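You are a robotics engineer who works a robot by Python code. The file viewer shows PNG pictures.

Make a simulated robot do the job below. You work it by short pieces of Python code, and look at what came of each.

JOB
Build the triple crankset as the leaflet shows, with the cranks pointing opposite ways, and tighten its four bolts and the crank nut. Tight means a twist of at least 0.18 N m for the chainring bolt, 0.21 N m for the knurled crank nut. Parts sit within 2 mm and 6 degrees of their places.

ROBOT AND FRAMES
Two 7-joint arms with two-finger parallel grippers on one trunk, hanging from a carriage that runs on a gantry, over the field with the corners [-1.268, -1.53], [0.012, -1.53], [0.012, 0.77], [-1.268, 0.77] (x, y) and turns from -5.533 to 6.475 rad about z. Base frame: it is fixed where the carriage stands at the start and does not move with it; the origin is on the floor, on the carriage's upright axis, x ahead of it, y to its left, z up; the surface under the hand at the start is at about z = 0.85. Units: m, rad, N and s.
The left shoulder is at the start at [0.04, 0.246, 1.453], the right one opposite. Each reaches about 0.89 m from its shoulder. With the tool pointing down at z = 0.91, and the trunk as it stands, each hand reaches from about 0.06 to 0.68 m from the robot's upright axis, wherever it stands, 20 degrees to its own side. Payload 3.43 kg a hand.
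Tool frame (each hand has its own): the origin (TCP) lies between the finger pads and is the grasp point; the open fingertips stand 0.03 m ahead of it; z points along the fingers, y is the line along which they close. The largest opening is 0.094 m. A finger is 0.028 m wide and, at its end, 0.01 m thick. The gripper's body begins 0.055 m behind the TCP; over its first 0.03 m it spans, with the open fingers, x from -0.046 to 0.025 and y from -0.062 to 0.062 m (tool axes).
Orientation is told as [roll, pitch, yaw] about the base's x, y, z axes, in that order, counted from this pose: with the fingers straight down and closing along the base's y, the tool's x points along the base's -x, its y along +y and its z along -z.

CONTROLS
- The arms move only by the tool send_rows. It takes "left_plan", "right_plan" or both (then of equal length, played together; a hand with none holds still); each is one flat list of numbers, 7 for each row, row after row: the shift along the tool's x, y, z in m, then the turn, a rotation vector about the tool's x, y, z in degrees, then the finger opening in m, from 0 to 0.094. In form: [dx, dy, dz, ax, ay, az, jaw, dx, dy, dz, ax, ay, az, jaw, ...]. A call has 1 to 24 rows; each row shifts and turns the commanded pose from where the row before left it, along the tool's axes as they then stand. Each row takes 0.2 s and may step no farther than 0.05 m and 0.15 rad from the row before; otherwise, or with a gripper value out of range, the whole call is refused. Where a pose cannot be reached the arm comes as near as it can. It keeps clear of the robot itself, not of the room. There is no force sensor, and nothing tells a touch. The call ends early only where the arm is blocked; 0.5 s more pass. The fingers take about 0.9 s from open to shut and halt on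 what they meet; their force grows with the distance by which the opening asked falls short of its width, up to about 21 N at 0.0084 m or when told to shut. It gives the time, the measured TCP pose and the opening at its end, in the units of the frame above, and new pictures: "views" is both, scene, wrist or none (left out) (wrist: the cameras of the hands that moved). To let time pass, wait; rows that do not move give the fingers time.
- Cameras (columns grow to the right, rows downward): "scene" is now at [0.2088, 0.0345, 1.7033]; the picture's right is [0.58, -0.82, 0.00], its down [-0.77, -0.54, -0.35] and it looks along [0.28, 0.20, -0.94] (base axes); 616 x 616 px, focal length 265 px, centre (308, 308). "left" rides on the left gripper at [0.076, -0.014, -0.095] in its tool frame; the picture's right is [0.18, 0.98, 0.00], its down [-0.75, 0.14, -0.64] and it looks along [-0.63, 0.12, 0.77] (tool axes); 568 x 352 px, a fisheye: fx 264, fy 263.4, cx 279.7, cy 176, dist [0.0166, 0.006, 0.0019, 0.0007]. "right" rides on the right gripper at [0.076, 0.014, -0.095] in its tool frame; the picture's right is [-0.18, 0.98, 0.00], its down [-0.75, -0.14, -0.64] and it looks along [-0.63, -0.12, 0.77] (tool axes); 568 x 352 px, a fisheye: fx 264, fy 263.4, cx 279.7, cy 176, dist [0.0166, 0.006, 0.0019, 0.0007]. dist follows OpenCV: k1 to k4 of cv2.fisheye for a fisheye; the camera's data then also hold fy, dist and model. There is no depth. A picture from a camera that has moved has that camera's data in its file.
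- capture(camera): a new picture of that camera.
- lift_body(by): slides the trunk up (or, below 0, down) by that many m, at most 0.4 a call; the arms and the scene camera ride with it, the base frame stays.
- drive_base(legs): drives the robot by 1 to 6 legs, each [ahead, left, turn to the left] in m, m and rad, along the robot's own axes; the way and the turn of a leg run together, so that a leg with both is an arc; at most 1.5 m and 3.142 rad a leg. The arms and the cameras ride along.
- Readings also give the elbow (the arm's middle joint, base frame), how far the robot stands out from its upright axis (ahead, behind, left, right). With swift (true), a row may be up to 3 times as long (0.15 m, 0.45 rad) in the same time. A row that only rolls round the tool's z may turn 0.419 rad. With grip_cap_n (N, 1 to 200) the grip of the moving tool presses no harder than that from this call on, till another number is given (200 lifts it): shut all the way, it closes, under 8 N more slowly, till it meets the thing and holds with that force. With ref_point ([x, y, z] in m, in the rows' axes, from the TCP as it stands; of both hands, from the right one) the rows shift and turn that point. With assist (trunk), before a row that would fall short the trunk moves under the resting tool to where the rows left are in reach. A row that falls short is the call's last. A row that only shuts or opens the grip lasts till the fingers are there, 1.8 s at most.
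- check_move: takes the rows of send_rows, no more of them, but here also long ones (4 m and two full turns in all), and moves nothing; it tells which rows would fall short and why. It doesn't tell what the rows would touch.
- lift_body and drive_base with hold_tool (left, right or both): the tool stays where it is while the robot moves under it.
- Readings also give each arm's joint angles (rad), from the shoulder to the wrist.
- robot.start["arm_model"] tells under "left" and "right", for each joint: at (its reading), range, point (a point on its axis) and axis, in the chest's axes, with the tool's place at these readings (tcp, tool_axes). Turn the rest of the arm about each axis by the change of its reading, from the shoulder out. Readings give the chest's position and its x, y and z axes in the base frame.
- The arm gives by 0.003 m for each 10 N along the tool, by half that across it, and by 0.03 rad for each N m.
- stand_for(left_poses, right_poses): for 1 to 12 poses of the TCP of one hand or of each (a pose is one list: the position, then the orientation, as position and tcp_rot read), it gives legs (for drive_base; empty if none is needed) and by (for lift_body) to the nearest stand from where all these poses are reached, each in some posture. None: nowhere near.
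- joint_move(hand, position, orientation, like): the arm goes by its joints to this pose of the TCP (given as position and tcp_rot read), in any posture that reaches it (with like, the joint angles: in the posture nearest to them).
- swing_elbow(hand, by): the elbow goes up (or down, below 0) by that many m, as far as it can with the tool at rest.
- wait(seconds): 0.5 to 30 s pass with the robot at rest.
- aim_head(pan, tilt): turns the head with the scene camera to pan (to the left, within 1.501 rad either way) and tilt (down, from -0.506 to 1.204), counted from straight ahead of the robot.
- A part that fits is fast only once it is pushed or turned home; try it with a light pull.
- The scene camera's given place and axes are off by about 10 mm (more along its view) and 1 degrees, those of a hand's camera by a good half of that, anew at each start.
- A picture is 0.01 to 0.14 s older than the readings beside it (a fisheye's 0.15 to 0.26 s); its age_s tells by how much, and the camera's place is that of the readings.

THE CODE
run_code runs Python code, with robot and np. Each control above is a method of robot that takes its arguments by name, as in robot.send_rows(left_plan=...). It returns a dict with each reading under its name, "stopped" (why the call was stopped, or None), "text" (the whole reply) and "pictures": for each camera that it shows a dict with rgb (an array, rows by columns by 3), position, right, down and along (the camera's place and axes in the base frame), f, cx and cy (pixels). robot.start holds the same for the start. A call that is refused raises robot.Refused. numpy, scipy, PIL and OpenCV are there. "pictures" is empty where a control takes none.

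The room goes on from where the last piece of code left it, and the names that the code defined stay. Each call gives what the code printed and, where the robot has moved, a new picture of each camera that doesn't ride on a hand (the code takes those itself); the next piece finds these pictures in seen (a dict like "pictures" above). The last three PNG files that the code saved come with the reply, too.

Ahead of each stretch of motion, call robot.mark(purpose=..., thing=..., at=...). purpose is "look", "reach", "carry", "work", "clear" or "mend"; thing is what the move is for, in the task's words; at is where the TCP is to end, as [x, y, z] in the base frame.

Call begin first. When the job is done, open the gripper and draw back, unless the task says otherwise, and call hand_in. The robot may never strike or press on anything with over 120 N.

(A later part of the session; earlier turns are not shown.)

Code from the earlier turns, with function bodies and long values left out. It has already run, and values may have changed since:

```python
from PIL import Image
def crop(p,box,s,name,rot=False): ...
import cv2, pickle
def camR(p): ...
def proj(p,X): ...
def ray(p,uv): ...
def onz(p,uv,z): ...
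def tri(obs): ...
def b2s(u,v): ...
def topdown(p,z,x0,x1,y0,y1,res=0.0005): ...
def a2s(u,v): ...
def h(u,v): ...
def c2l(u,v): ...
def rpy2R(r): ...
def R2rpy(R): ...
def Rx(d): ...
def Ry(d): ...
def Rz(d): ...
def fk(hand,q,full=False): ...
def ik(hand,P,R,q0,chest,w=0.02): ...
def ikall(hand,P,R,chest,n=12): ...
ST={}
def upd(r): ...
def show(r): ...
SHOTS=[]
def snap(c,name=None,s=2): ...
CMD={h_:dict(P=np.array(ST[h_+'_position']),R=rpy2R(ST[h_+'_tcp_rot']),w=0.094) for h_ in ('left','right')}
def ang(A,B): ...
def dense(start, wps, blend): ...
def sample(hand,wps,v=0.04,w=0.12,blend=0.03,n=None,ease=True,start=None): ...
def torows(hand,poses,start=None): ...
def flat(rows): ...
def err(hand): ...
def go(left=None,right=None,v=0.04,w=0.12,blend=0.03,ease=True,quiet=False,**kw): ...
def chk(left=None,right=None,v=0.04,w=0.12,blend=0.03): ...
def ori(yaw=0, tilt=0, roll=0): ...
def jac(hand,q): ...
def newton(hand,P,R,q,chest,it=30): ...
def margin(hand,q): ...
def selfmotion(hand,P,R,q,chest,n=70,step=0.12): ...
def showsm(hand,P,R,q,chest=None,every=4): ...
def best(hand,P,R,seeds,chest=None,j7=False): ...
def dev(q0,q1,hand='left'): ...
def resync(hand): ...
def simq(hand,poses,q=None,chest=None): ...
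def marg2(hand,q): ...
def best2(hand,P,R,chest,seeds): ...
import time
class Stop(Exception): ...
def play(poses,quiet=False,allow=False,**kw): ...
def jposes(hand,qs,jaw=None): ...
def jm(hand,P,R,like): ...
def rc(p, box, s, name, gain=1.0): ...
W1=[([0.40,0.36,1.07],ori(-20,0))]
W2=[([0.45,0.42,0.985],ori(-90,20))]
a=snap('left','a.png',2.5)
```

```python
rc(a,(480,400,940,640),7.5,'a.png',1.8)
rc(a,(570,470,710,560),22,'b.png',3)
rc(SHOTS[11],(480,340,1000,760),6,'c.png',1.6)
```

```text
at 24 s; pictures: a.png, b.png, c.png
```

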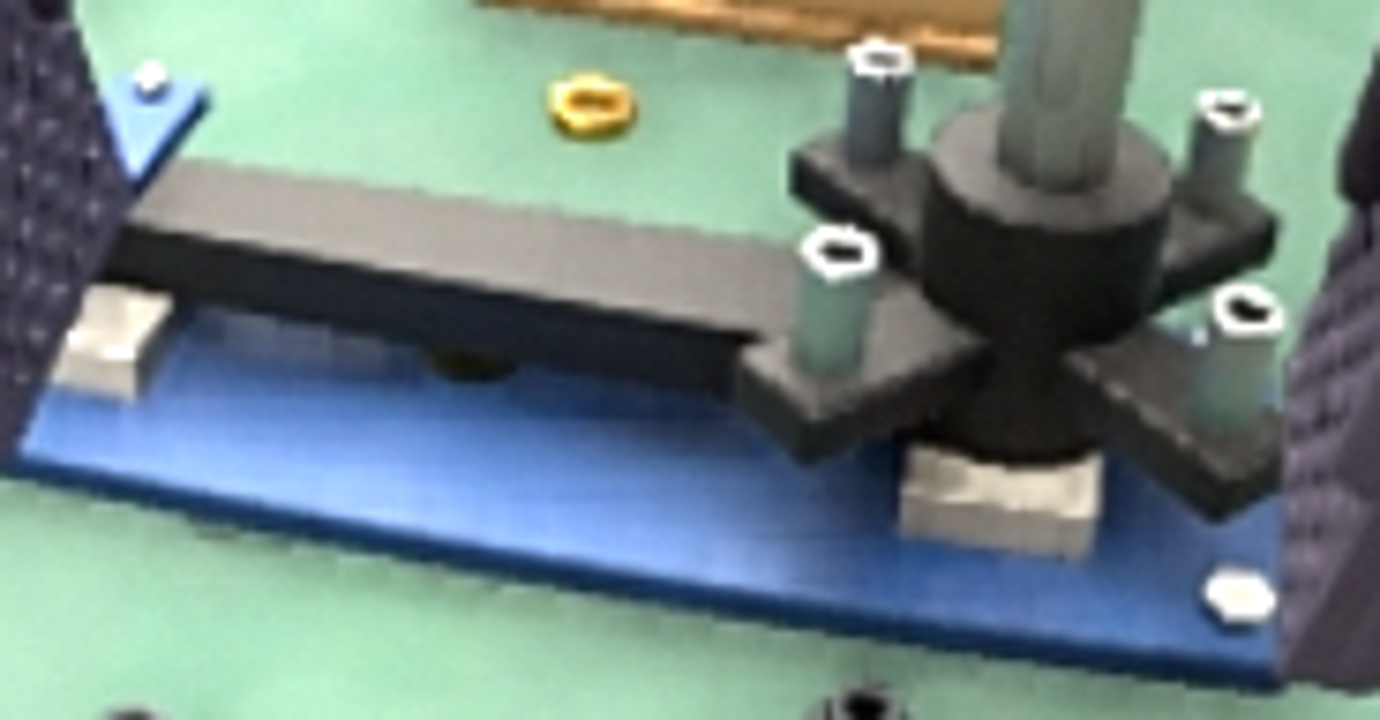

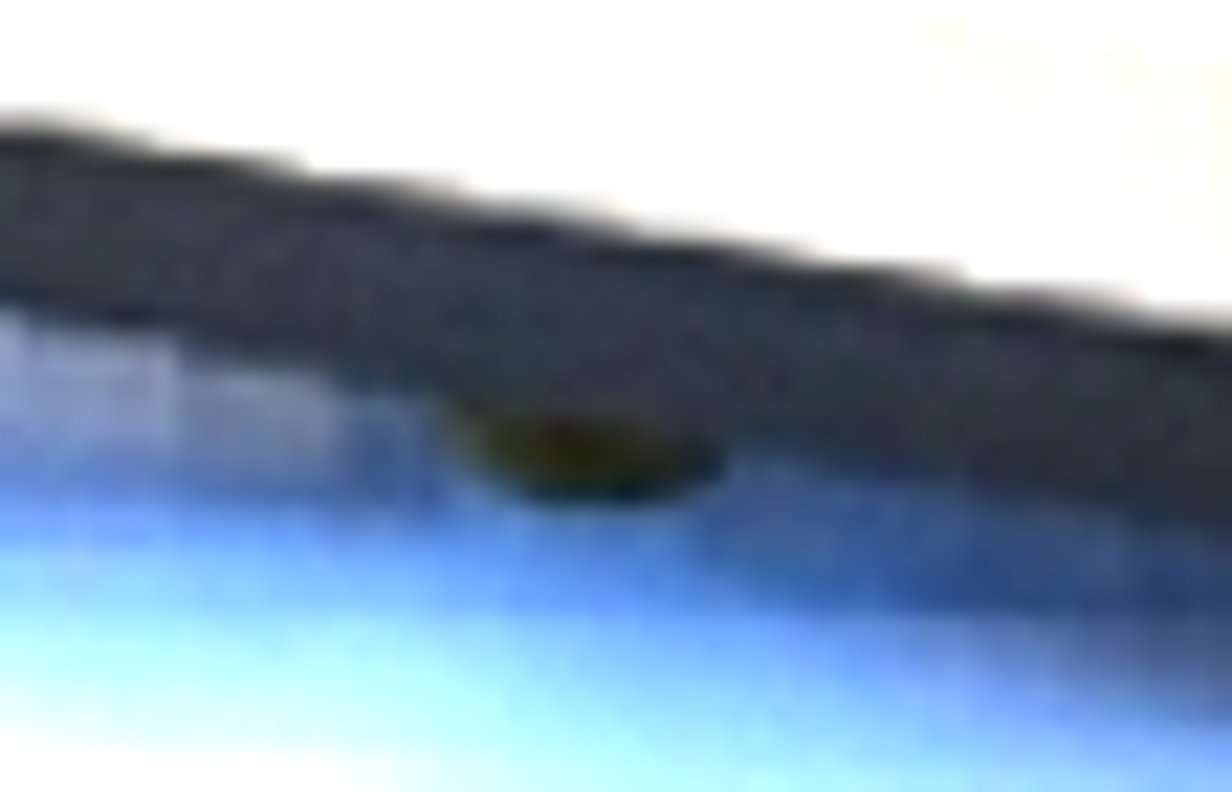

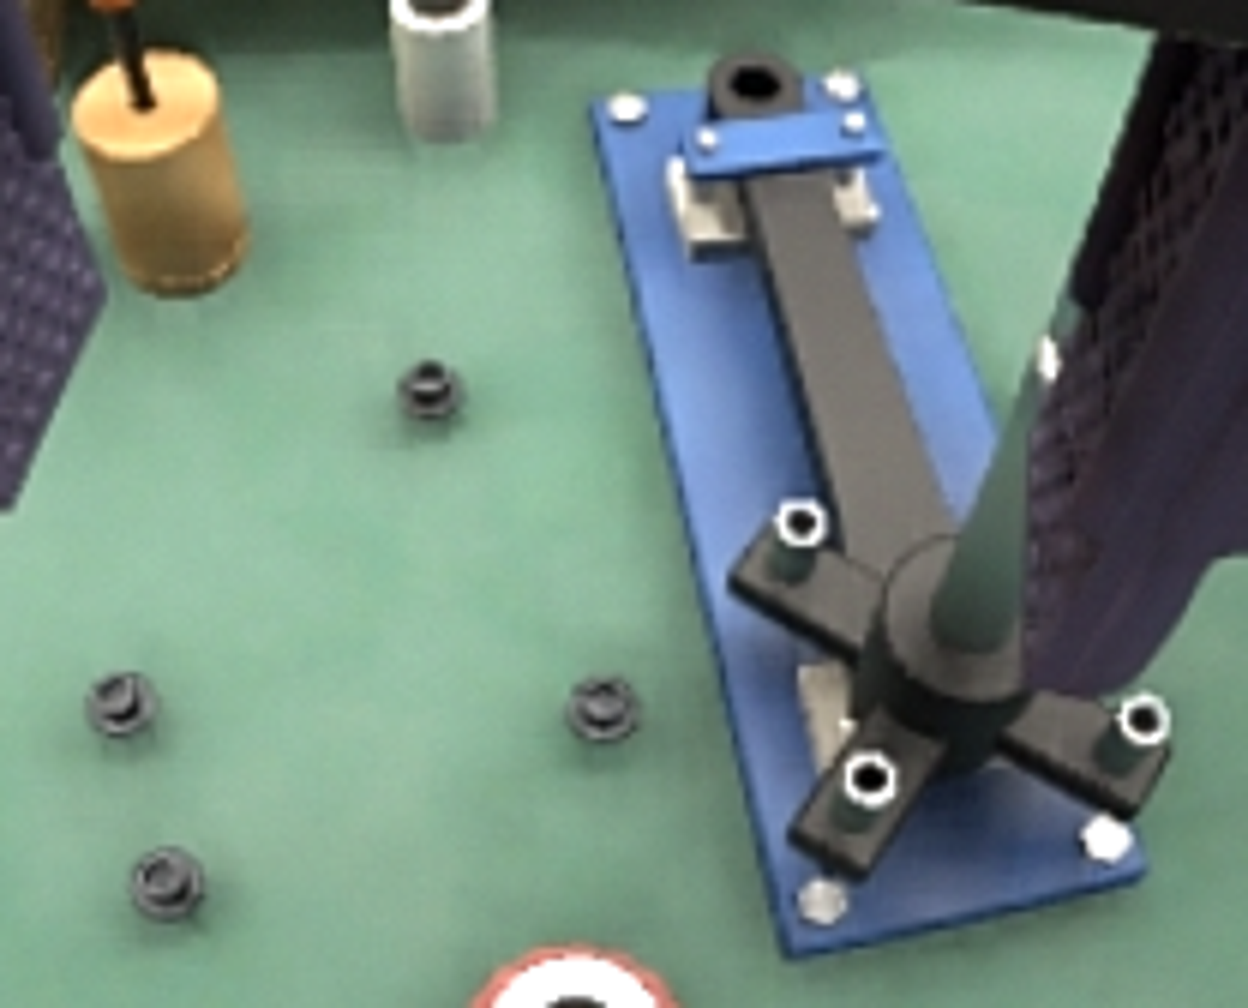

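```python
def u25(u,v): return (567-((u+.5)/2.5-.5),351-((v+.5)/2.5-.5))
def urc(u,v,box,s):
    x0,y0=int(round(box[0]/2.5)),int(round(box[1]/2.5)); return (567-(x0+(u+.5)/s-.5),351-(y0+(v+.5)/s-.5))
A11=lambda u,v:urc(u,v,(480,340),6); A12=lambda u,v:urc(u,v,(480,400),7.5)
s11,s12=SHOTS[11],SHOTS[12]
F={}
for n,a_,b_ in [('stFL',A11(801,521),A12(841,251)),('stNL',A11(871,780),A12(1247,310)),('stNR',A11(1145,719),A12(1229,108)),('scNL',A11(822,902),A12(1239,595)),('scFR',A11(841,84),A12(150,78)),('scFL',A11(626,107),u25(418,516)),('b1',A11(430,378),u25(525,645)),('b4',A11(602,702),u25(768,638)),('cupS',u25(719,773),u25(957,690)),('sleeve',u25(663,338),u25(317,513)),('plNL',A11(786,945),u25(908,620)),('plFL',A11(587,103),u25(399,530)),('keyhole',A11(143,103),u25(255,645))]:
    X,res=tri([(s11,a_),(s12,b_)]); F[n]=X; print(n,X,res)
def patch(p,C,half=0.012,res=0.0001,n=None,e1=None):
    t=np.arange(-half,half+res/2,res); C=np.array(C,float)
    if n is None: E1=np.array([0,-1.,0]);E2=np.array([-1.,0,0])
    else: E1=np.array(e1,float);E2=np.cross(E1,n)
    U,V=np.meshgrid(t,t); P=C+U.reshape(-1,1)*E1+V.reshape(-1,1)*E2
    uv=proj(p,P).astype(np.float32)
    return cv2.remap(p['rgb'],uv[:,0].reshape(U.shape),uv[:,1].reshape(U.shape),cv2.INTER_CUBIC)
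def sheet(ims,name,cols=5,gain=1.0):
    ims=[np.clip(i*gain,0,255).astype(np.uint8) for i in ims]
    H=max(i.shape[0] for i in ims)+4;W=max(i.shape[1] for i in ims)+4; rows=int(np.ceil(len(ims)/cols)); S_=np.full((rows*H,cols*W,3),255,np.uint8)
    for k,i in enumerate(ims): S_[(k//cols)*H:(k//cols)*H+i.shape[0],(k%cols)*W:(k%cols)*W+i.shape[1]]=i
    Image.fromarray(S_).save(name)
sheet([patch(s,F[n]) for s in (s11,s12) for n in ['stFL','stNL','scNL','b1','b4']]+[patch(s11,onz(s11,u25(1046,621),0.846)[0]),patch(s11,onz(s11,u25(1078,794),0.846)[0]),patch(s12,onz(s12,u25(677,435),0.846)[0]),patch(s11,F['sleeve']),patch(s12,F['sleeve'])],'a.png',gain=1.3)
```

```text
stFL [0.4443 0.3154 0.9065] [array([-0.42,  2.68]), array([-2.38, -2.29])]
stNL [0.3913 0.3145 0.9053] [array([-0.93,  3.46]), array([-3.  , -2.61])]
stNR [0.3913 0.2612 0.9053] [array([-0.61,  3.02]), array([-2.26, -2.04])]
scNL [0.3824 0.3188 0.8606] [array([-1.1 ,  3.25]), array([-2.98, -2.54])]
scFR [0.561  0.2743 0.8957] [array([-0.03, -1.61]), array([1.31, 1.52])]
scFL [0.5987 0.3205 0.8632] [array([0.09, 1.29]), array([-1.27, -1.3 ])]
b1 [0.5161 0.3818 0.8674] [array([-0.23,  2.04]), array([-2.3 , -2.29])]
b4 [0.4317 0.355  0.8649] [array([-0.86,  2.99]), array([-3.09, -2.84])]
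cupS [0.3619 0.3714 0.8679] [array([-1.59,  3.19]), array([-3.46, -2.79])]
sleeve [0.6131 0.3678 0.8963] [array([0.09, 0.6 ]), array([-0.67, -0.68])]
plNL [0.3756 0.3273 0.8573] [array([-1.13,  3.04]), array([-2.86, -2.41])]
plFL [0.6039 0.3304 0.8611] [array([0.09, 1.26]), array([-1.27, -1.3 ])]
keyhole [0.5746 0.4423 0.9092] [array([0.15, 1.33]), array([-1.9 , -1.82])]
at 24 s; pictures: a.png
```

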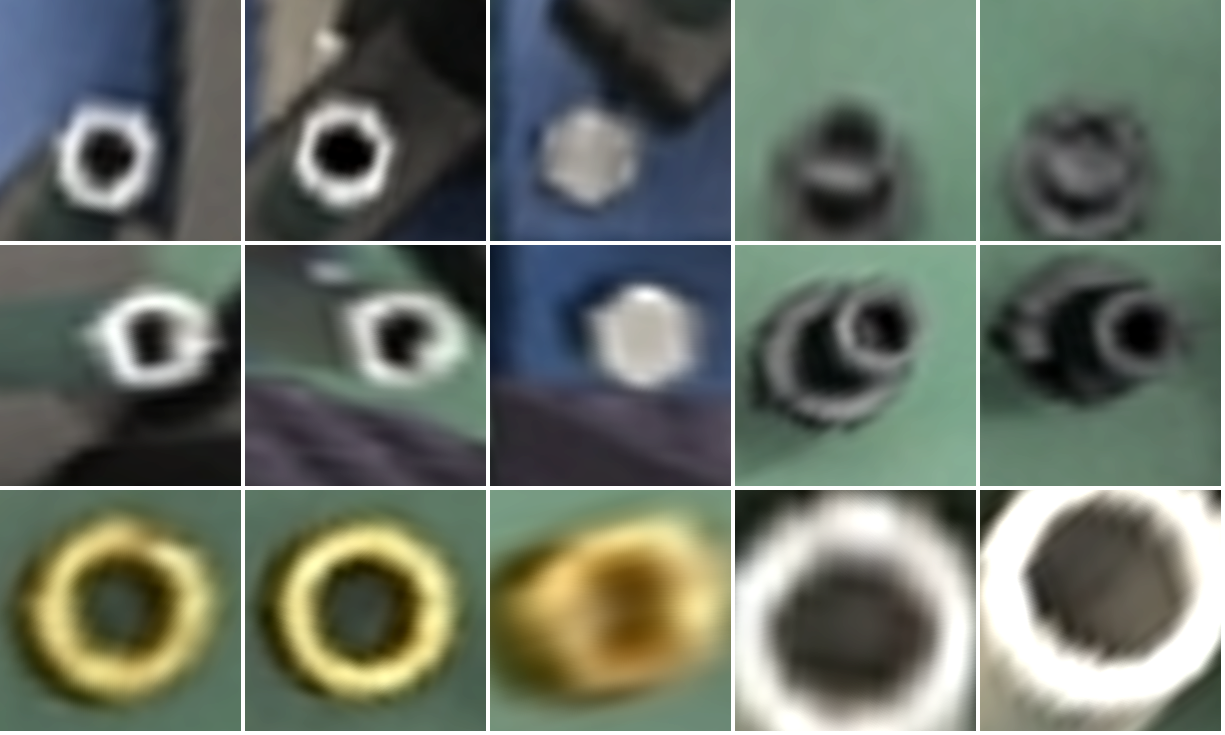

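```python
for p in SHOTS:
    if p['cam']!='scene':
        c=p['cam']; st=p['st']; pf,rf=fk(c,p['q']); ca=np.array(st['chest axes']).T
        print(p['id'],c,p['position'],p['P'],'rel',np.round(p['R'].T@(p['position']-p['P'])*1000,1),'fk-P',np.round((ca@pf+st['chest position']-p['P'])*1000,1),p['right'],p['along'])
r1=robot.capture(camera='left')['pictures']['left']; r2=robot.capture(camera='left')['pictures']['left']
print(r1['position'],r2['position'],s12['position'],r1['along'],r2['along'],np.abs(r1['rgb'].astype(int)-r2['rgb']).mean(),np.abs(r1['rgb'].astype(int)-s12['rgb']).mean())
print(cv2.__version__, hasattr(cv2,'SIFT_create'))
import os; print(os.cpu_count())
```

```text
1 left [0.4098 0.4315 1.2937] [0.4861 0.446  1.1994] rel [ 76.3 -14.4 -94.3] fk-P [-0.3 -0.5 -1. ] [-0.1838  0.983  -0.0008] [ 0.63    0.1171 -0.7677]
2 right [ 0.5605 -0.0674  1.2633] [ 0.6362 -0.0834  1.1679] rel [ 75.7  16.2 -95.4] fk-P [-0.6 -1.4 -0.8] [ 0.1841  0.9829 -0.0012] [ 0.631  -0.1192 -0.7666]
3 right [0.5621 0.1605 1.2629] [0.6364 0.1454 1.1682] rel [ 74.3  15.3 -94.7] fk-P [-1.  -1.4 -0.5] [ 0.1823  0.9833 -0.0006] [ 0.6314 -0.1175 -0.7665]
4 left [0.4087 0.4335 1.2928] [0.4862 0.4476 1.1991] rel [ 77.4 -13.9 -93.8] fk-P [-0.2 -2.1  0.1] [-0.186   0.9825 -0.0016] [ 0.6324  0.1184 -0.7655]
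6 left [0.3602 0.6189 1.1908] [0.4771 0.6184 1.1544] rel [ 77.2 -14.6 -93.9] fk-P [-0.3 -2.2 -0.2] [-0.1064  0.9227 -0.3706] [ 0.9561 -0.0074 -0.2931]
7 right [0.5601 0.2882 1.2624] [0.6367 0.2728 1.1678] rel [ 76.6  15.6 -94.6] fk-P [-0.5 -0.  -0.9] [0.1819 0.9833 0.0006] [ 0.632  -0.1164 -0.7662]
9 right [0.3658 0.1741 1.1896] [0.4798 0.1363 1.1667] rel [ 74.7  14.8 -95.7] fk-P [-0.2  0.4  1.5] [ 0.266   0.9433 -0.1986] [ 0.9401 -0.2994 -0.1631]
10 left [0.4783 0.3553 1.1742] [0.6    0.3707 1.1605] rel [ 76.7 -14.9 -95.5] fk-P [ 0.5 -0.4  0. ] [-0.1326  0.9828 -0.1287] [ 0.9876  0.12   -0.1004]
11 left [0.3019 0.3835 1.1687] [0.3808 0.3709 1.074 ] rel [ 78.8 -15.1 -94.4] fk-P [-0.1 -1.2  0.8] [ 0.1609  0.987  -0.0017] [ 0.6315 -0.1043 -0.7683]
12 left [0.4356 0.5217 1.0473] [0.4513 0.42   0.985 ] rel [ 74.1 -15.8 -93.4] fk-P [-0.4 -2.2 -1. ] [ 0.9835  0.1698 -0.0622] [ 0.1157 -0.8557 -0.5042]
[0.4356 0.5217 1.0473] [0.4356 0.5217 1.0473] [0.4356 0.5217 1.0473] [ 0.1157 -0.8557 -0.5042] [ 0.1157 -0.8557 -0.5042] 6.368566274541187 7.612179230687153
4.12.0 True
2
at 24 s; pictures: none, as the robot has not moved
```

```python
POLY={'left':[(195,0),(1210,0),(1145,210),(1195,270),(1170,350),(1135,415),(1025,575),(950,635),(903,632),(905,510),(950,360),(480,300),(510,410),(527,462),(487,556),(445,548),(380,470),(300,310),(260,260),(238,155)],
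'right':[(150,0),(1150,0),(1125,170),(1110,290),(1080,300),(1005,465),(945,545),(908,548),(873,455),(888,390),(908,285),(435,340),(475,450),(497,510),(495,613),(450,613),(375,555),(270,400),(225,345),(230,225)]}
MASK={}
for c in POLY:
    m=np.ones((352,568),np.uint8); cv2.fillPoly(m,[np.round([u25(*x) for x in POLY[c]]).astype(np.int32)],0)
    yy,xx=np.mgrid[:352,:568]; m[np.hypot(xx-279.7,yy-176)>285]=0
    MASK[c]=cv2.erode(m,np.ones((3,3),np.uint8),borderValue=0)
def rect(p,O,E1,E2,nu,nv,res,img=None):
    U,V=np.meshgrid(np.arange(nu)*res,np.arange(nv)*res); P=O+U.reshape(-1,1)*E1+V.reshape(-1,1)*E2
    uv=proj(p,P).astype(np.float32); a,b=uv[:,0].reshape(U.shape),uv[:,1].reshape(U.shape)
    im=cv2.remap(p['rgb'] if img is None else img,a,b,cv2.INTER_CUBIC)
    m=cv2.remap(MASK[p['cam']] if p['cam']!='scene' else np.ones((616,616),np.uint8),a,b,cv2.INTER_NEAREST)
    return im,m
s7,s9,s10=SHOTS[7],SHOTS[9],SHOTS[10]
TL=tri([(s10,u25(529,333)),(s7,u25(115,199)),(s9,u25(106,240))]); TR=tri([(s10,u25(1283,448)),(s9,u25(680,325)),(SHOTS[6],u25(1324,546))]); BR=tri([(s9,u25(651,798)),(s7,u25(1038,650)),(SHOTS[3],u25(838,703)),(SHOTS[4],u25(1240,590))]); BL=tri([(s7,u25(316,759)),(SHOTS[6],u25(790,797)),(SHOTS[4],u25(692,518))])
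print(TL,TR,BR,BL,sep='\n')
LO=np.array([0.795,0.50,1.18]); 
E1=np.array([0,-1.,0]); mid=(BL[0]+BR[0]-TL[0]-TR[0])/2; mid[1]=0; E2=mid/np.linalg.norm(mid); LO=(TL[0]+TR[0])/2; LO[1]=0.505; print(LO,E2,np.linalg.norm(mid))
ims=[]
for i in [1,2,3,6,7,9,10,12,8]:
    im,m=rect(SHOTS[i],LO,E1,E2,440,320,0.001); ims.append(im*m[...,None])
sheet(ims,'a.png',3)
```

```text
(array([0.8009, 0.4997, 1.1839]), [array([-1.45,  0.95]), array([0.23, 1.51]), array([ 1.39, -1.59])])
(array([0.7971, 0.0793, 1.1832]), [array([-0.21,  1.49]), array([ 0.36, -2.01]), array([-0.27,  0.51])])
(array([0.6474, 0.0812, 0.9258]), [array([ 0.79, -2.74]), array([-3.1 ,  0.28]), array([-0.2 , -2.31]), array([1.09, 3.84])])
(array([0.6483, 0.4973, 0.9164]), [array([-2.89, -3.71]), array([0.85, 3.09]), array([0.22, 0.93])])
[0.799  0.505  1.1835] [-0.4991  0.     -0.8666] 0.302876093588008
at 24 s; pictures: a.png
```

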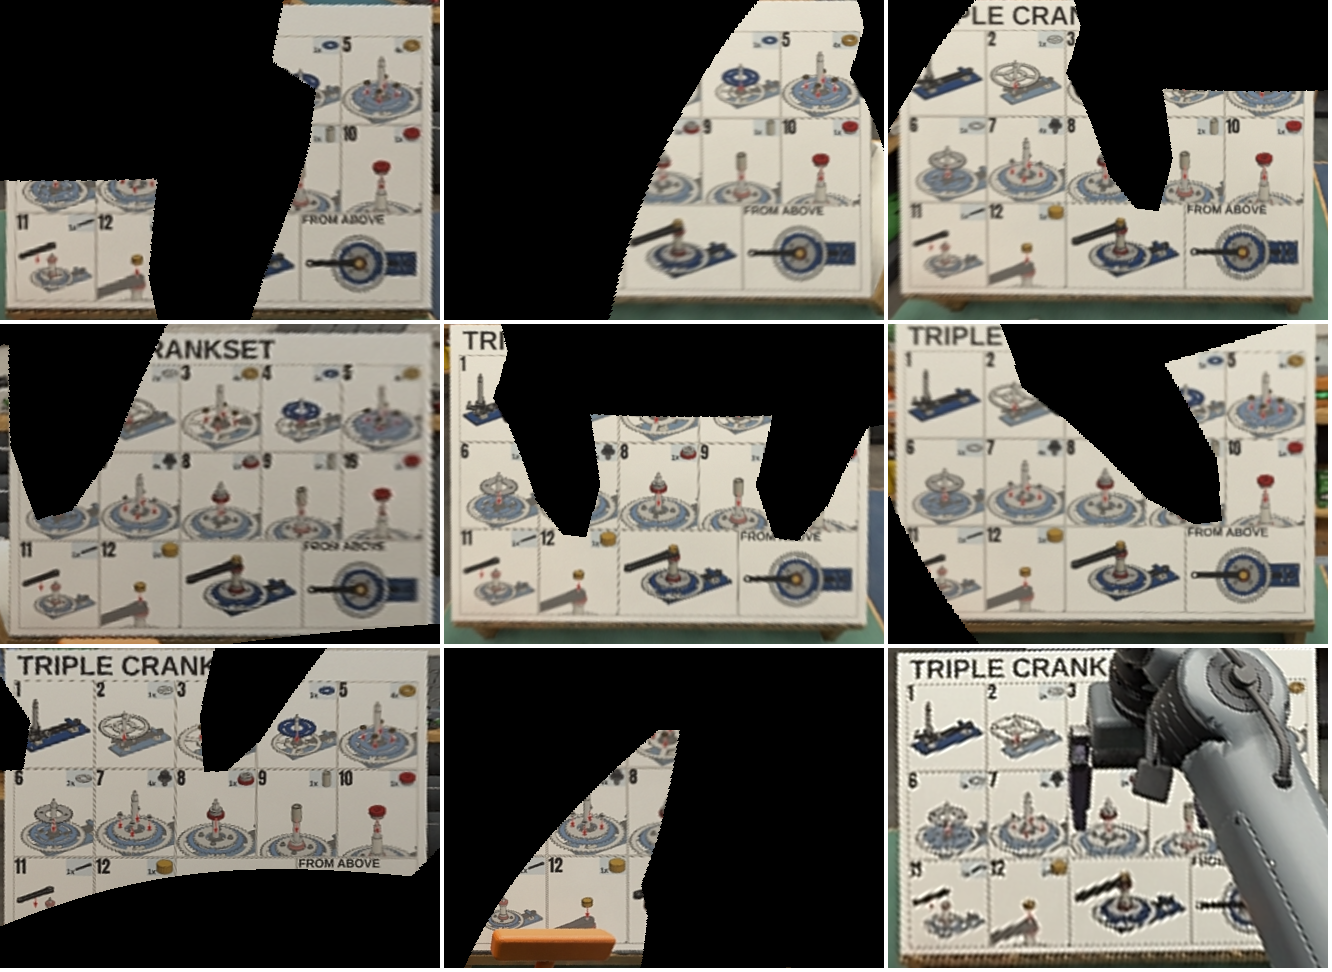

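```python
OBS={}   # name -> {shot id: uv}
PTS={}
res=0.0005; NU,NV=880,620
RC={}
for i in [1,2,3,4,6,7,9,10,12]:
    im,m=rect(SHOTS[i],LO,E1,E2,NU,NV,res); g=cv2.GaussianBlur(cv2.cvtColor(im,cv2.COLOR_RGB2GRAY).astype(np.float32),(0,0),2.0)
    if i==12: m[540:]=0
    if i in(4,): m[:330,700:]=0
    RC[i]=(g,m)
def subpk(r):
    y,x=np.unravel_index(np.argmax(r),r.shape)
    if x in(0,r.shape[1]-1) or y in (0,r.shape[0]-1): return None
    dx=(r[y,x-1]-r[y,x+1])/(2*(r[y,x-1]-2*r[y,x]+r[y,x+1])); dy=(r[y-1,x]-r[y+1,x])/(2*(r[y-1,x]-2*r[y,x]+r[y+1,x]))
    return x+dx,y+dy,r[y,x]
hp=24;sr=36;k=0; used=[]
for ref in (10,7,9):
    g,m=RC[ref]; mm=cv2.erode(m,np.ones((2*hp+5,2*hp+5),np.uint8),borderValue=0); mm[:,:50]=0;mm[:,820:]=0;mm[585:]=0
    if ref!=10: mm[:430]=0
    if ref==9: mm[:,:560]=0
    for c in cv2.goodFeaturesToTrack(g,40,0.08,42,mask=mm,blockSize=21)[:,0].astype(int):
        T=g[c[1]-hp:c[1]+hp+1,c[0]-hp:c[0]+hp+1]; o={}
        for i,(g2,m2) in RC.items():
            G=cv2.copyMakeBorder(g2,60,60,60,60,cv2.BORDER_REPLICATE)
            r=cv2.matchTemplate(G[c[1]+60-hp-sr:c[1]+60+hp+sr+1,c[0]+60-hp-sr:c[0]+60+hp+sr+1],T,cv2.TM_CCOEFF_NORMED); pk=subpk(r)
            if pk is None or pk[2]<0.88: continue
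            u,v=c[0]+pk[0]-sr,c[1]+pk[1]-sr; iu,iv=int(u),int(v)
            if iu<hp or iv<hp or iu>NU-hp-1 or iv>NV-hp-1 or m2[iv-hp:iv+hp,iu-hp:iu+hp].min()==0: continue
            o[i]=proj(SHOTS[i],LO+E1*u*res+E2*v*res)[0]
        if len(o)>=3: OBS[f'L{k}']=o; PTS[f'L{k}']=LO+E1*c[0]*res+E2*c[1]*res; k+=1
print(k,{i:sum(i in o for o in OBS.values()) for i in RC})
# round things
def gray(im,kind):
    im=im.astype(np.float32)
    if kind=='brass': return im[...,0]+0.3*im[...,1]-0.6*im[...,2]
    if kind=='red': return im[...,0]-im[...,1]
    return im.mean(2)
def find_disc(p,C,ri,ro,kind='w',srch=0.005,res=0.0001,band=0.0012):
    half=ro+band+srch; im=patch(p,C,half,res); g=gray(im,kind); n=int(round((ro+band)/res)); yy,xx=np.mgrid[-n:n+1,-n:n+1]*res; rr=np.hypot(xx,yy)
    sm=lambda x:1/(1+np.exp(-x/0.00015))
    pos=sm(ro-rr)*(sm(rr-ri) if ri>0 else 1); w=sm(ro+band-rr)*(sm(rr-ri+band) if ri>band else 1)
    T=(pos-(pos*w).sum()/w.sum())*w
    r=cv2.matchTemplate(g,T.astype(np.float32),cv2.TM_CCORR); pk=subpk(r)
    if pk is None: return None
    c0=(g.shape[0]-1)/2; du=(pk[0]+n-c0)*res; dv=(pk[1]+n-c0)*res
    X=np.array(C,float)+np.array([-dv,-du,0]); return X,proj(p,X)[0],pk[2]/np.abs(T).sum()*2
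TYP={'st':(0.003,0.005,'w'),'sc':(0,0.0047,'w'),'sp':(0.006,0.009,'brass'),'cupS':(0.009,0.0165,'w'),'sleeve':(0.0085,0.0125,'w')}
def typ(n): return TYP.get(n) or TYP[n[:2]]
man={ 'stFL':{11:A11(801,521),12:A12(841,251),4:u25(936,870),1:c2l(647,1071)},'stNL':{11:A11(871,780),12:A12(1247,310)},'stNR':{11:A11(1145,719),12:A12(1229,108)},'stFR':{12:A12(882,59),4:u25(1023,872),1:c2l(768,1074)},
'scNL':{11:A11(822,902),12:A12(1239,595)},'scFL':{11:A11(626,107),12:u25(418,516),4:u25(926,650),1:c2l(631,764),3:u25(440,845),7:u25(646,828)},'scFR':{11:A11(841,84),4:u25(1006,658),1:c2l(745,774),3:u25(538,839),7:u25(751,811),2:h(958,32)},
'sp1':{1:c2l(946,790),4:u25(1150,669),2:h(821,28),3:u25(758,807),7:u25(952,760),12:u25(560,366)},'sp2':{1:c2l(846,970),4:u25(1077,797),12:u25(677,434)},
'cupS':{11:u25(719,773),12:u25(957,690)},'sleeve':{11:u25(663,338),12:u25(317,513),1:c2l(556,693),4:u25(871,600),2:h(1068,66),3:u25(346,812),7:u25(550,803),9:u25(152,801)}}
Z0={'st':0.905,'sc':0.86,'sp':0.852,'cupS':0.868,'sleeve':0.896}
ims=[]
for n,o in man.items():
    ri,ro,kind=typ(n); z=Z0.get(n) or Z0[n[:2]]; OBS[n]={}
    for i,uv in o.items():
        p=SHOTS[i]; f=find_disc(p,onz(p,uv,z)[0],ri,ro,kind,0.003)
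        if f is None: print('fail',n,i); continue
        OBS[n][i]=f[1]; im=patch(p,f[0],ro*1.6,ro*1.6/70).copy(); cv2.circle(im,(70,70),int(70/1.6),(255,0,0),1); cv2.circle(im,(70,70),int(70/1.6*ri/ro),(255,0,0),1); cv2.putText(im,f'{n} {i}',(2,12),0,0.45,(255,255,0),1); ims.append(im)
    PTS[n]=tri([(SHOTS[i],uv) for i,uv in OBS[n].items()])[0]
sheet(ims,'a.png',9)
```

```text
56 {1: 28, 2: 30, 3: 45, 4: 22, 6: 49, 7: 32, 9: 43, 10: 34, 12: 5}
at 24 s; pictures: a.png
```

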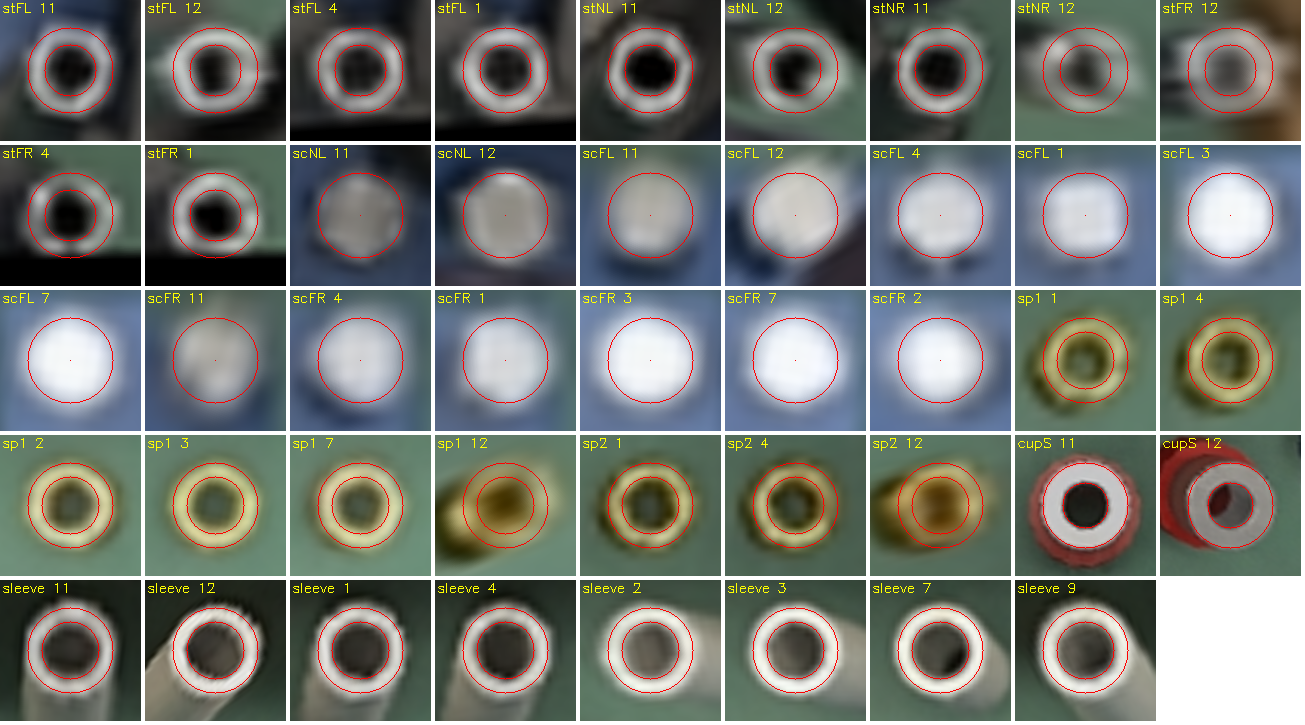

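```python
from scipy.sparse import lil_matrix
def orth(M):
    U,S_,Vt=np.linalg.svd(M); return U@Vt
NOM={}
for c,sg in (('left',-1),('right',1)):
    Rm=orth(np.array([[-sg*0.1835,0.983,0],[-0.7537,-sg*0.1407,-0.642],[-0.631,-sg*0.1178,0.7667]]).T)
    NOM[c]=(np.array([0.0762,sg*0.0142,-0.0947]),Rm)
MOUNT={c:np.zeros(6) for c in NOM}; FS={c:0. for c in NOM}
def rv(x): return cv2.Rodrigues(np.array(x,float))[0]
def prior_pose(p):
    if 'P0' not in p:
        t,Rm=NOM[p['cam']]; Rc=camR(p)@Rm.T; Ra=orth(Rc+p['R']); Pc=p['position']-Ra@t
        p['P0']=(Pc+p['P'])/2; p['R0']=Ra; p['d']=np.zeros(6)
    return p['P0'],p['R0']
def cam_from(c,P,R,p=None,m=None,fs=None):
    m=MOUNT[c] if m is None else m; fs=FS[c] if fs is None else fs; t,Rm=NOM[c]; Rc=R@rv(m[3:])@Rm
    q=dict(position=P+R@(t+m[:3]),right=Rc[:,0],down=Rc[:,1],along=Rc[:,2],f=264*(1+fs),fy=263.4*(1+fs),cx=279.7,cy=176.,dist=np.array([0.0166,0.006,0.0019,0.0007]),model='fisheye',cam=c,P=P,R=R)
    if p is not None: q['rgb']=p['rgb']; q['id']=p['id']; q['w']=p['w']
    return q
def cal(p,d=None,m=None,fs=None):
    if isinstance(p,int): p=SHOTS[p]
    P0,R0_=prior_pose(p); d=p['d'] if d is None else d
    return cam_from(p['cam'],P0+d[:3],rv(d[3:])@R0_,p,m,fs)
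def camR(p): return np.array([p['right'],p['down'],p['along']]).T
TOBS=[]  # (shot id, point in the tool frame, uv, sigma)
def BA(verbose=True,free_f=True):
    global LP
    names=[n for n in OBS if len(OBS[n])>=1]; ids=sorted({i for n in names for i in OBS[n]})
    for i in ids: prior_pose(SHOTS[i])
    x0=np.r_[MOUNT['left'],FS['left'],MOUNT['right'],FS['right'],np.concatenate([SHOTS[i]['d'] for i in ids]),np.concatenate([PTS[n] for n in names]),np.zeros(3)]
    o_s=14;o_p=o_s+6*len(ids); o_l=o_p+3*len(names); ni={n:k for k,n in enumerate(names)}
    per={i:[n for n in names if i in OBS[n]] for i in ids}; UV={i:np.array([OBS[n][i] for n in per[i]]) for i in ids}; IX={i:np.array([ni[n] for n in per[i]]) for i in ids}
    SG={i:np.array([SIG.get((n,i),SIG.get(n[:2],0.35 if n[0]=='L' else 0.25)) for n in per[i]]) for i in ids}
    Li=np.array([ni[n] for n in names if n[0]=='L']); nrm=np.cross(E1,E2)
    groups=[np.array([ni[n] for n in names if n[:2]==g]) for g in ('st','sc','sp')]; groups=[g for g in groups if len(g)>1]
    def f(x):
        X=x[o_p:o_l].reshape(-1,3); out=[]
        for k,i in enumerate(ids):
            c=SHOTS[i]['cam']; o=0 if c=='left' else 7; d=x[o_s+6*k:o_s+6*k+6]
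            r=(proj(cal(SHOTS[i],d,x[o:o+6],x[o+6]),X[IX[i]])-UV[i])/SG[i][:,None]
            r=r/(1+(r**2).sum(1)[:,None]/6)**0.25
            out+= [r.ravel(),d[:3]/0.0006,d[3:]/0.0014]
        for o in (0,7): out+=[x[o:o+3]/0.005,x[o+3:o+6]/0.01,[x[o+6]/(0.002 if free_f else 1e-6)]]
        D=X[Li]-LO; out.append((D@nrm-x[o_l]-x[o_l+1]*(D@E1)-x[o_l+2]*(D@E2))/0.0001)
        for g in groups: out.append((X[g,2]-X[g,2].mean())/0.0001)
        for (i,T,uv,sg) in TOBS:
            c=SHOTS[i]['cam']; o=0 if c=='left' else 7
            out.append((proj(cam_from(c,np.zeros(3),np.eye(3),None,x[o:o+6],x[o+6]),T)[0]-uv)/sg)
        return np.concatenate(out)
    x=x0.copy()
    for it in range(8):
        r=f(x); J=np.empty((len(r),len(x)))
        for j in range(len(x)):
            xx=x.copy(); xx[j]+=1e-6; J[:,j]=(f(xx)-r)/1e-6
        H=J.T@J; dx=-np.linalg.solve(H+1e-3*np.eye(len(x)),J.T@r); x+=dx
        if np.abs(dx).max()<2e-5: break
    Cv=np.sqrt(np.diag(np.linalg.inv(H+1e-3*np.eye(len(x)))))
    MOUNT['left']=x[:6];FS['left']=x[6];MOUNT['right']=x[7:13];FS['right']=x[13]
    for k,i in enumerate(ids): SHOTS[i]['d']=x[o_s+6*k:o_s+6*k+6]
    for n in names: PTS[n]=x[o_p+3*ni[n]:o_p+3*ni[n]+3]
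    if verbose:
        for c,o in (('left',0),('right',7)): print(c,np.round(x[o:o+7]*1000,2),'+-',np.round(Cv[o:o+7]*1000,2))
        for i in ids:
            e=proj(cal(i),np.array([PTS[n] for n in per[i]]))-UV[i]; en=np.linalg.norm(e,axis=1)
            print(i,SHOTS[i]['cam'],len(en),'rms %.2f'%np.sqrt((en**2).mean()),'max %.2f'%en.max(),per[i][en.argmax()],np.round(SHOTS[i]['d']*1000,1))
        for n in names:
            if n[0]!='L': print(n,PTS[n],np.round(Cv[o_p+3*ni[n]:o_p+3*ni[n]+3]*1000,1))
SIG={'sp':0.35,'sc':0.35}
t0=time.time(); BA(); print(time.time()-t0)
```

```text
left [-1.89 -4.16 -3.02  4.3  -0.32 -3.87 -0.81] +- [0.69 0.66 0.85 1.37 1.59 1.59 1.59]
right [ 3.04 -5.25 -4.65  3.52  9.19 -6.48 -0.7 ] +- [0.91 0.97 0.98 1.67 2.17 1.6  1.61]
1 left 35 rms 0.07 max 0.17 L43 [-0.3 -0.2 -0.3  0.2  0.9 -0.8]
2 right 33 rms 0.07 max 0.16 L37 [ 0.7 -0.5  0.3  0.2 -0.1 -1.1]
3 right 49 rms 0.08 max 0.19 scFR [-0.6  0.3 -0.6  0.2  1.   0.4]
4 left 29 rms 0.10 max 0.18 L47 [-0.9  0.7 -0.4 -0.1  2.   1.4]
6 left 49 rms 0.97 max 6.72 L55 [ 1.7  0.5  2.   0.5 -4.1  0.7]
7 right 36 rms 0.07 max 0.18 scFL [-0.4 -0.5 -0.2 -1.2  0.6 -0. ]
9 right 44 rms 0.11 max 0.27 L55 [-0.1  0.8  0.4 -0.1 -0.9  1.5]
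10 left 34 rms 0.08 max 0.18 L46 [-1.1 -0.8 -1.1 -1.   1.4 -0.3]
11 left 8 rms 0.12 max 0.21 scNL [ 0.4 -0.6  0.4 -0.9 -0.5  0.1]
12 left 15 rms 0.33 max 0.67 cupS [ 0.6  0.2 -0.6  0.6 -1.2  0.2]
stFL [0.4439 0.3105 0.908 ] [0.6 0.7 0.9]
stNL [0.3904 0.3104 0.908 ] [0.6 0.7 0.9]
stNR [0.3904 0.2568 0.9081] [0.7 0.8 0.9]
stFR [0.4444 0.2567 0.908 ] [0.6 0.8 0.9]
scNL [0.3816 0.3138 0.8612] [0.7 0.8 0.9]
scFL [0.6028 0.3143 0.8612] [0.7 0.7 0.9]
scFR [0.603  0.2522 0.8612] [0.7 0.7 0.9]
sp1 [0.6064 0.1207 0.855 ] [0.8 0.9 1. ]
sp2 [0.5028 0.192  0.855 ] [0.7 0.9 1. ]
cupS [0.3601 0.3676 0.87  ] [0.7 0.7 1.1]
sleeve [0.6197 0.3626 0.8934] [0.6 0.6 0.9]
2.308293342590332
at 24 s; pictures: none, as the robot has not moved
```

```python
def snap(c,name=None,s=2.5,n=5,gain=1.0):
    time.sleep(0.35); fr=[]
    for k in range(n if c!='scene' else 2):
        r=robot.capture(camera=c); fr.append(r['pictures'][c]['rgb'].astype(np.float32))
    p=dict(r['pictures'][c]); p['cam']=c; p['rgb']=np.clip(np.mean(fr,0)+.5,0,255).astype(np.uint8)
    if c!='scene':
        p['P']=np.array(ST[c+'_position']); p['R']=rpy2R(ST[c+'_tcp_rot']); p['w']=ST[c+'_width']; p['q']=np.array(ST[c+'_joint angles']); p['cmd']=dict(CMD[c])
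    p['st']=dict(ST); p['id']=len(SHOTS); SHOTS.append(p)
    if name:
        im=Image.fromarray(np.clip(p['rgb']*gain,0,255).astype(np.uint8)); im=im.resize((int(im.width*s),int(im.height*s)),Image.BICUBIC)
        if c!='scene': im=im.rotate(180)
        im.save(name)
    print('shot',p['id'],c)
    return p
def leafobs(i,sr=16):
    p=cal(i); im,m=rect(p,LO,E1,E2,NU,NV,0.0005); g=cv2.GaussianBlur(cv2.cvtColor(im,cv2.COLOR_RGB2GRAY).astype(np.float32),(0,0),2.0); cnt=0
    G=cv2.copyMakeBorder(g,60,60,60,60,cv2.BORDER_REPLICATE)
    for n in [n for n in OBS if n[0]=='L']:
        OBS[n].pop(i,None) if i not in(10,7,9) else None
        ref=[j for j in (10,7,9,3) if j in OBS[n]][0]
        if ref not in REFL: 
            REFL[ref]=cv2.GaussianBlur(cv2.cvtColor(rect(cal(ref),LO,E1,E2,NU,NV,0.0005)[0],cv2.COLOR_RGB2GRAY).astype(np.float32),(0,0),2.0)
        d=ray(cal(ref),OBS[n][ref])[0]; o=cal(ref)['position']; nn=np.cross(E1,E2); X=o+d*((LO-o)@nn)/(d@nn); c=np.array([(X-LO)@E1,(X-LO)@E2])/0.0005
        T=cv2.getRectSubPix(REFL[ref],(49,49),(float(c[0]),float(c[1]))); ci=np.round(c).astype(int)
        if ci.min()<26 or ci[0]>NU-26 or ci[1]>NV-26 or m[ci[1]-24:ci[1]+24,ci[0]-24:ci[0]+24].min()==0: continue
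        pk=subpk(cv2.matchTemplate(G[ci[1]+36-sr:ci[1]+85+sr,ci[0]+36-sr:ci[0]+85+sr],T,cv2.TM_CCOEFF_NORMED))
        if pk is None or pk[2]<0.93: continue
        OBS[n][i]=proj(p,LO+E1*(ci[0]+pk[0]-sr)*0.0005+E2*(ci[1]+pk[1]-sr)*0.0005)[0]; cnt+=1
    return cnt
REFL={}
Lp=np.array([PTS[n] for n in PTS if n[0]=='L']); cen=Lp.mean(0); nn=np.linalg.svd(Lp-cen)[2][2]; nn*=np.sign(nn@np.cross(E1,E2)); print(nn,(cen-LO)@nn)
LO=LO+nn*((cen-LO)@nn); E1=E1-nn*(E1@nn);E1/=np.linalg.norm(E1);E2=np.cross(nn,E1)
p=snap('left',n=8); i13=p['id']
for n in OBS: OBS[n].pop(6,None)
for n in list(OBS):
    if 12 in OBS[n] and n[0]!='L':
        ri,ro,kind=typ(n); f=find_disc(cal(i13),PTS[n],ri,ro,kind,0.003); print(n,f[1]-OBS[n][12]); OBS[n][i13]=f[1]
    OBS[n].pop(12,None)
print(leafobs(i13))
BA()
def overlay(p,items,box,s,name,gain=1.3):
    # p: calibrated camera; box in turned 2.5x coordinates; items: list of (Nx3 array,colour)
    bx=[int(round(x/2.5)) for x in box]
    im=Image.fromarray(np.clip(p['rgb'].astype(float)*gain,0,255).astype(np.uint8)).rotate(180).crop(bx); im=np.array(im.resize((int(im.width*s),int(im.height*s)),Image.BICUBIC))
    for X,col in items:
        uv=proj(p,X); q=np.c_[(567-uv[:,0]-bx[0]+.5)*s-.5,(351-uv[:,1]-bx[1]+.5)*s-.5]
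        if len(q)==1: cv2.drawMarker(im,tuple(np.round(q[0]).astype(int)),col,cv2.MARKER_CROSS,12,1)
        else: cv2.polylines(im,[np.round(q*16).astype(np.int32)],False,col,1,cv2.LINE_AA,4)
    if name: Image.fromarray(im).save(name)
    return im
def seg(*pts):
    pts=[np.array(x,float) for x in pts]; return np.concatenate([np.linspace(a,b,12) for a,b in zip(pts[:-1],pts[1:])])
def circ(C,r,R=None):
    t=np.linspace(0,2*np.pi,73); X=np.c_[r*np.cos(t),r*np.sin(t),0*t]; return np.array(C)+(X if R is None else X@R.T)
def fingers(p):
    it=[]
    for sg in(1,-1):
        y=sg*p['w']/2
        it.append((p['P']+seg([0.014,y,-0.03],[0.014,y,0.03],[-0.014,y,0.03],[-0.014,y,-0.03])@p['R'].T,(255,255,0)))
        it.append((p['P']+seg([0.014,y,0.03],[0.014,y+sg*0.01,0.03],[0.014,y+sg*0.01,0.0])@p['R'].T,(0,255,255)))
    return it
overlay(cal(10),fingers(cal(10)),(280,260,1180,680),3.8,'a.png',2)
overlay(cal(9),fingers(cal(9)),(220,260,1120,680),3.8,'b.png',2)
```

```text
[ 0.8662 -0.0001 -0.4997] -0.0048036741170247345
shot 13 left
stFL [ 0.0032 -0.0072]
stNL [ 0.0086 -0.0042]
stNR [-0.0004 -0.0205]
stFR [ 0.0023 -0.001 ]
scNL [ 0.0576 -0.0136]
scFL [-0.0245  0.0023]
sp1 [-0.0128 -0.0097]
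sp2 [ 0.0179 -0.004 ]
cupS [ 0.0627 -0.0616]
sleeve [ 0.0839 -0.0068]
6
left [-1.4  -4.41 -4.5   2.19  1.17 -2.65 -0.67] +- [0.77 0.65 0.88 1.46 1.6  1.73 1.66]
right [ 3.48 -5.58 -5.53  1.26  9.21 -4.86 -0.69] +- [0.92 0.97 1.01 1.74 2.2  1.66 1.62]
1 left 35 rms 0.08 max 0.16 L43 [ 0.2 -0.   0.   0.6 -0.3 -0.9]
2 right 33 rms 0.07 max 0.13 L37 [ 0.4 -0.5 -0.1  0.1  0.2 -0.7]
3 right 49 rms 0.08 max 0.18 L29 [-0.7  0.4 -0.5  0.4  0.8  0.7]
4 left 29 rms 0.08 max 0.13 L47 [-0.3  0.8 -0.   0.3  0.9  1.4]
7 right 36 rms 0.07 max 0.20 scFL [-0.3 -0.3  0.1 -0.9  0.4  0.2]
9 right 44 rms 0.11 max 0.24 L35 [ 0.2  0.6  0.6  0.2 -1.2  0.6]
10 left 34 rms 0.07 max 0.22 L46 [-0.1 -0.9 -0.1 -0.3 -0.  -1.1]
11 left 8 rms 0.11 max 0.18 scFR [ 0.7 -0.4  0.4 -0.6 -1.   0.3]
13 left 16 rms 0.13 max 0.33 scFL [ 0.1  0.3 -0.5  0.5 -0.4 -0.1]
stFL [0.4436 0.311  0.9087] [0.6 0.6 1. ]
stNL [0.3902 0.311  0.9087] [0.6 0.7 1. ]
stNR [0.3901 0.2574 0.9087] [0.7 0.8 1. ]
stFR [0.444  0.2573 0.9087] [0.6 0.7 1. ]
scNL [0.3813 0.3147 0.8621] [0.7 0.8 1. ]
scFL [0.6026 0.315  0.8621] [0.7 0.7 1. ]
scFR [0.6027 0.2529 0.8621] [0.7 0.8 1. ]
sp1 [0.6059 0.1214 0.8556] [0.8 0.9 1.1]
sp2 [0.5024 0.1926 0.8556] [0.7 1.  1.1]
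cupS [0.3601 0.3683 0.8705] [0.7 0.7 1.2]
sleeve [0.6195 0.3633 0.8946] [0.6 0.6 1. ]
at 24 s; pictures: a.png, b.png
```

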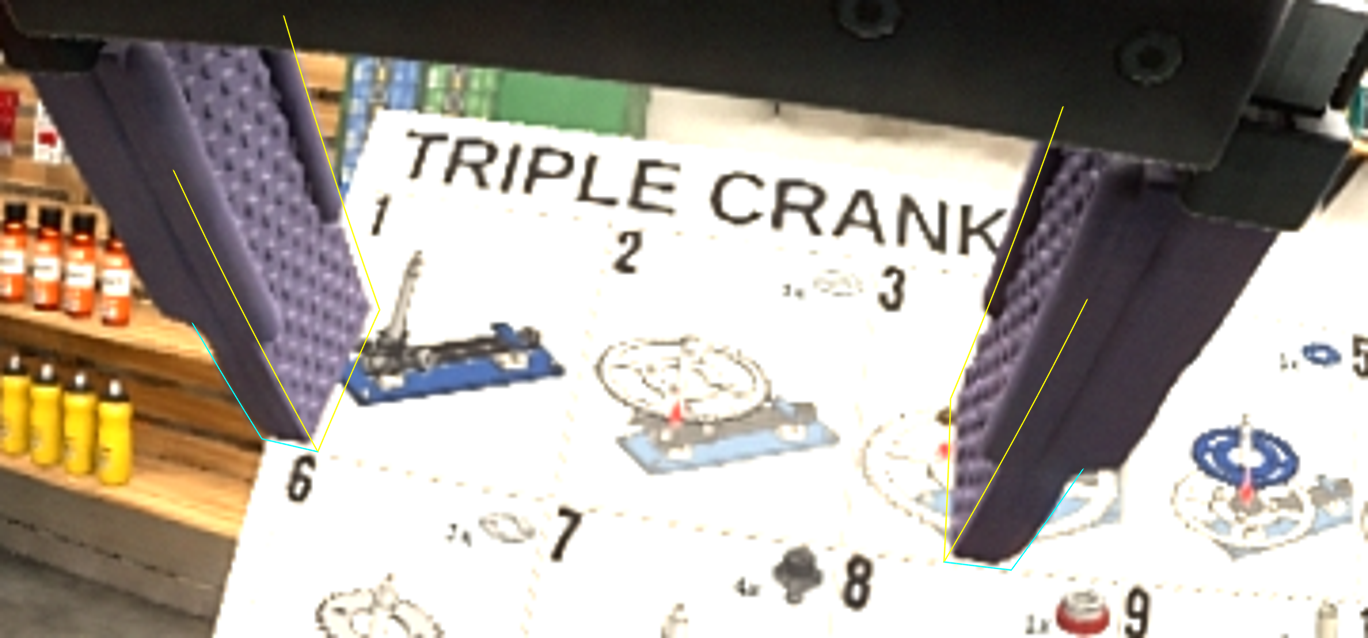

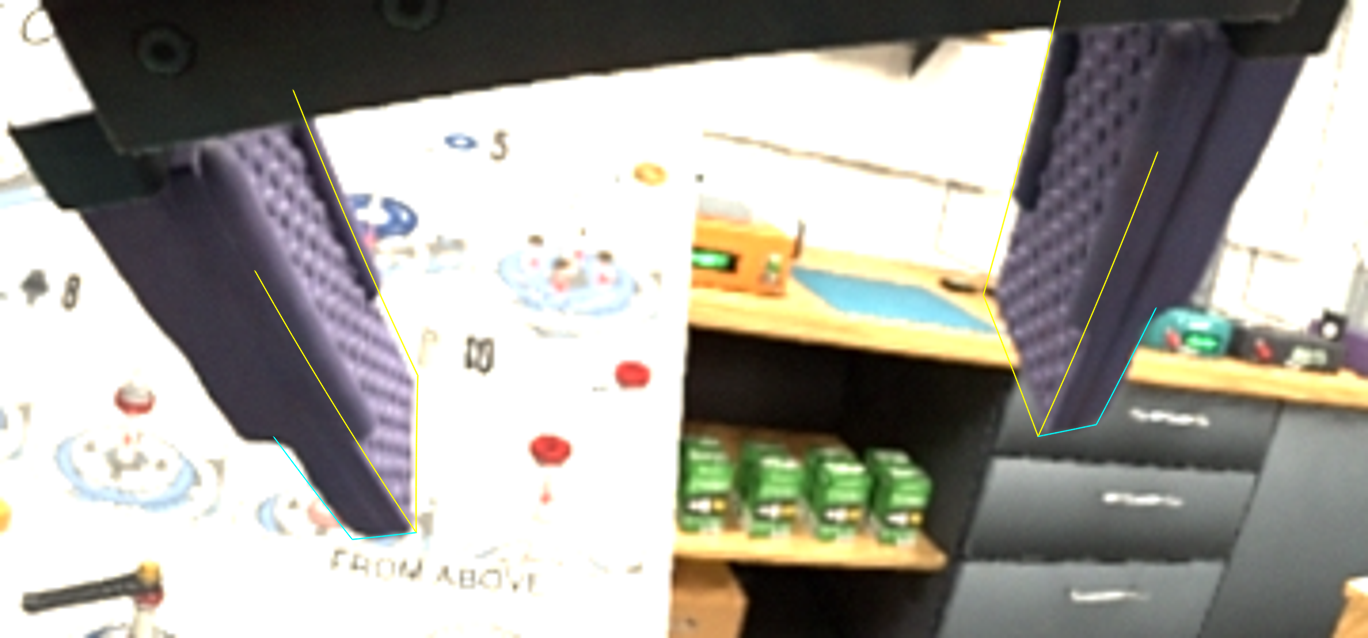

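```python
c11,c13,c4,c1=cal(11),cal(13),cal(4),cal(1)
def onplane(p,uv,ax,val):
    d=ray(p,uv); t=(val-p['position'][ax])/d[:,ax]; return p['position']+d*t[:,None]
print('plNL',tri([(c11,A11(786,945)),(c13,u25(908,620))]))
print('plFL',tri([(c11,A11(587,103)),(c13,u25(399,530))]))
print('plate top edge',onplane(c13,[A12(300,492),A12(700,573),A12(1100,640)],1,0.323),onplane(c13,[A12(300,517),A12(700,598),A12(1100,668)],1,0.323))
print('crank near top', onplane(c13,[A12(200,228),A12(470,285),A12(700,325)],1,0.2955))
print('crank near bottom', onplane(c13,[A12(200,300),A12(470,352),A12(700,392)],1,0.2955))
print('crank far top', onplane(c13,[A12(200,162),A12(470,200),A12(700,237)],1,0.2727))
print('crank top edges in 11',onz(c11,[A11(757,190),A11(800,340),A11(835,480),A11(832,180),A11(890,335),A11(945,490)],0.88))
print('spacer near bottom',onz(c13,[A12(472,383)],0.858))
print('spider corner',tri([(c11,A11(727,578)),(c13,A12(812,418))]))
rc(SHOTS[13],(30,360,400,800),7,'a.png',1.4)
rc(SHOTS[4],(540,520,1000,880),7,'b.png',1.4)
rc(SHOTS[13],(400,400,940,680),6,'c.png',2.2)
```

```text
plNL (array([0.3742, 0.3236, 0.8593]), [array([ 0.01, -0.03]), array([0.03, 0.02])])
plFL (array([0.6088, 0.3249, 0.8592]), [array([-0.01, -0.08]), array([0.08, 0.08])])
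plate top edge [[0.5159 0.323  0.8609]
 [0.4571 0.323  0.8593]
 [0.4005 0.323  0.8581]] [[0.5162 0.323  0.8559]
 [0.4568 0.323  0.8544]
 [0.3994 0.323  0.8526]]
crank near top [[0.5405 0.2955 0.8846]
 [0.4978 0.2955 0.8824]
 [0.4634 0.2955 0.8818]]
crank near bottom [[0.5417 0.2955 0.8708]
 [0.4979 0.2955 0.87  ]
 [0.4627 0.2955 0.8695]]
crank far top [[0.5503 0.2727 0.881 ]
 [0.5043 0.2727 0.8819]
 [0.4676 0.2727 0.8815]]
crank top edges in 11 [[0.5524 0.2916 0.88  ]
 [0.5058 0.2924 0.88  ]
 [0.4678 0.2939 0.88  ]
 [0.5528 0.272  0.88  ]
 [0.5037 0.271  0.88  ]
 [0.4609 0.2704 0.88  ]]
spacer near bottom [[0.4998 0.2882 0.858 ]]
spider corner (array([0.4437, 0.324 , 0.8906]), [array([-0.08,  0.4 ]), array([-0.37, -0.35])])
at 24 s; pictures: a.png, b.png, c.png
```

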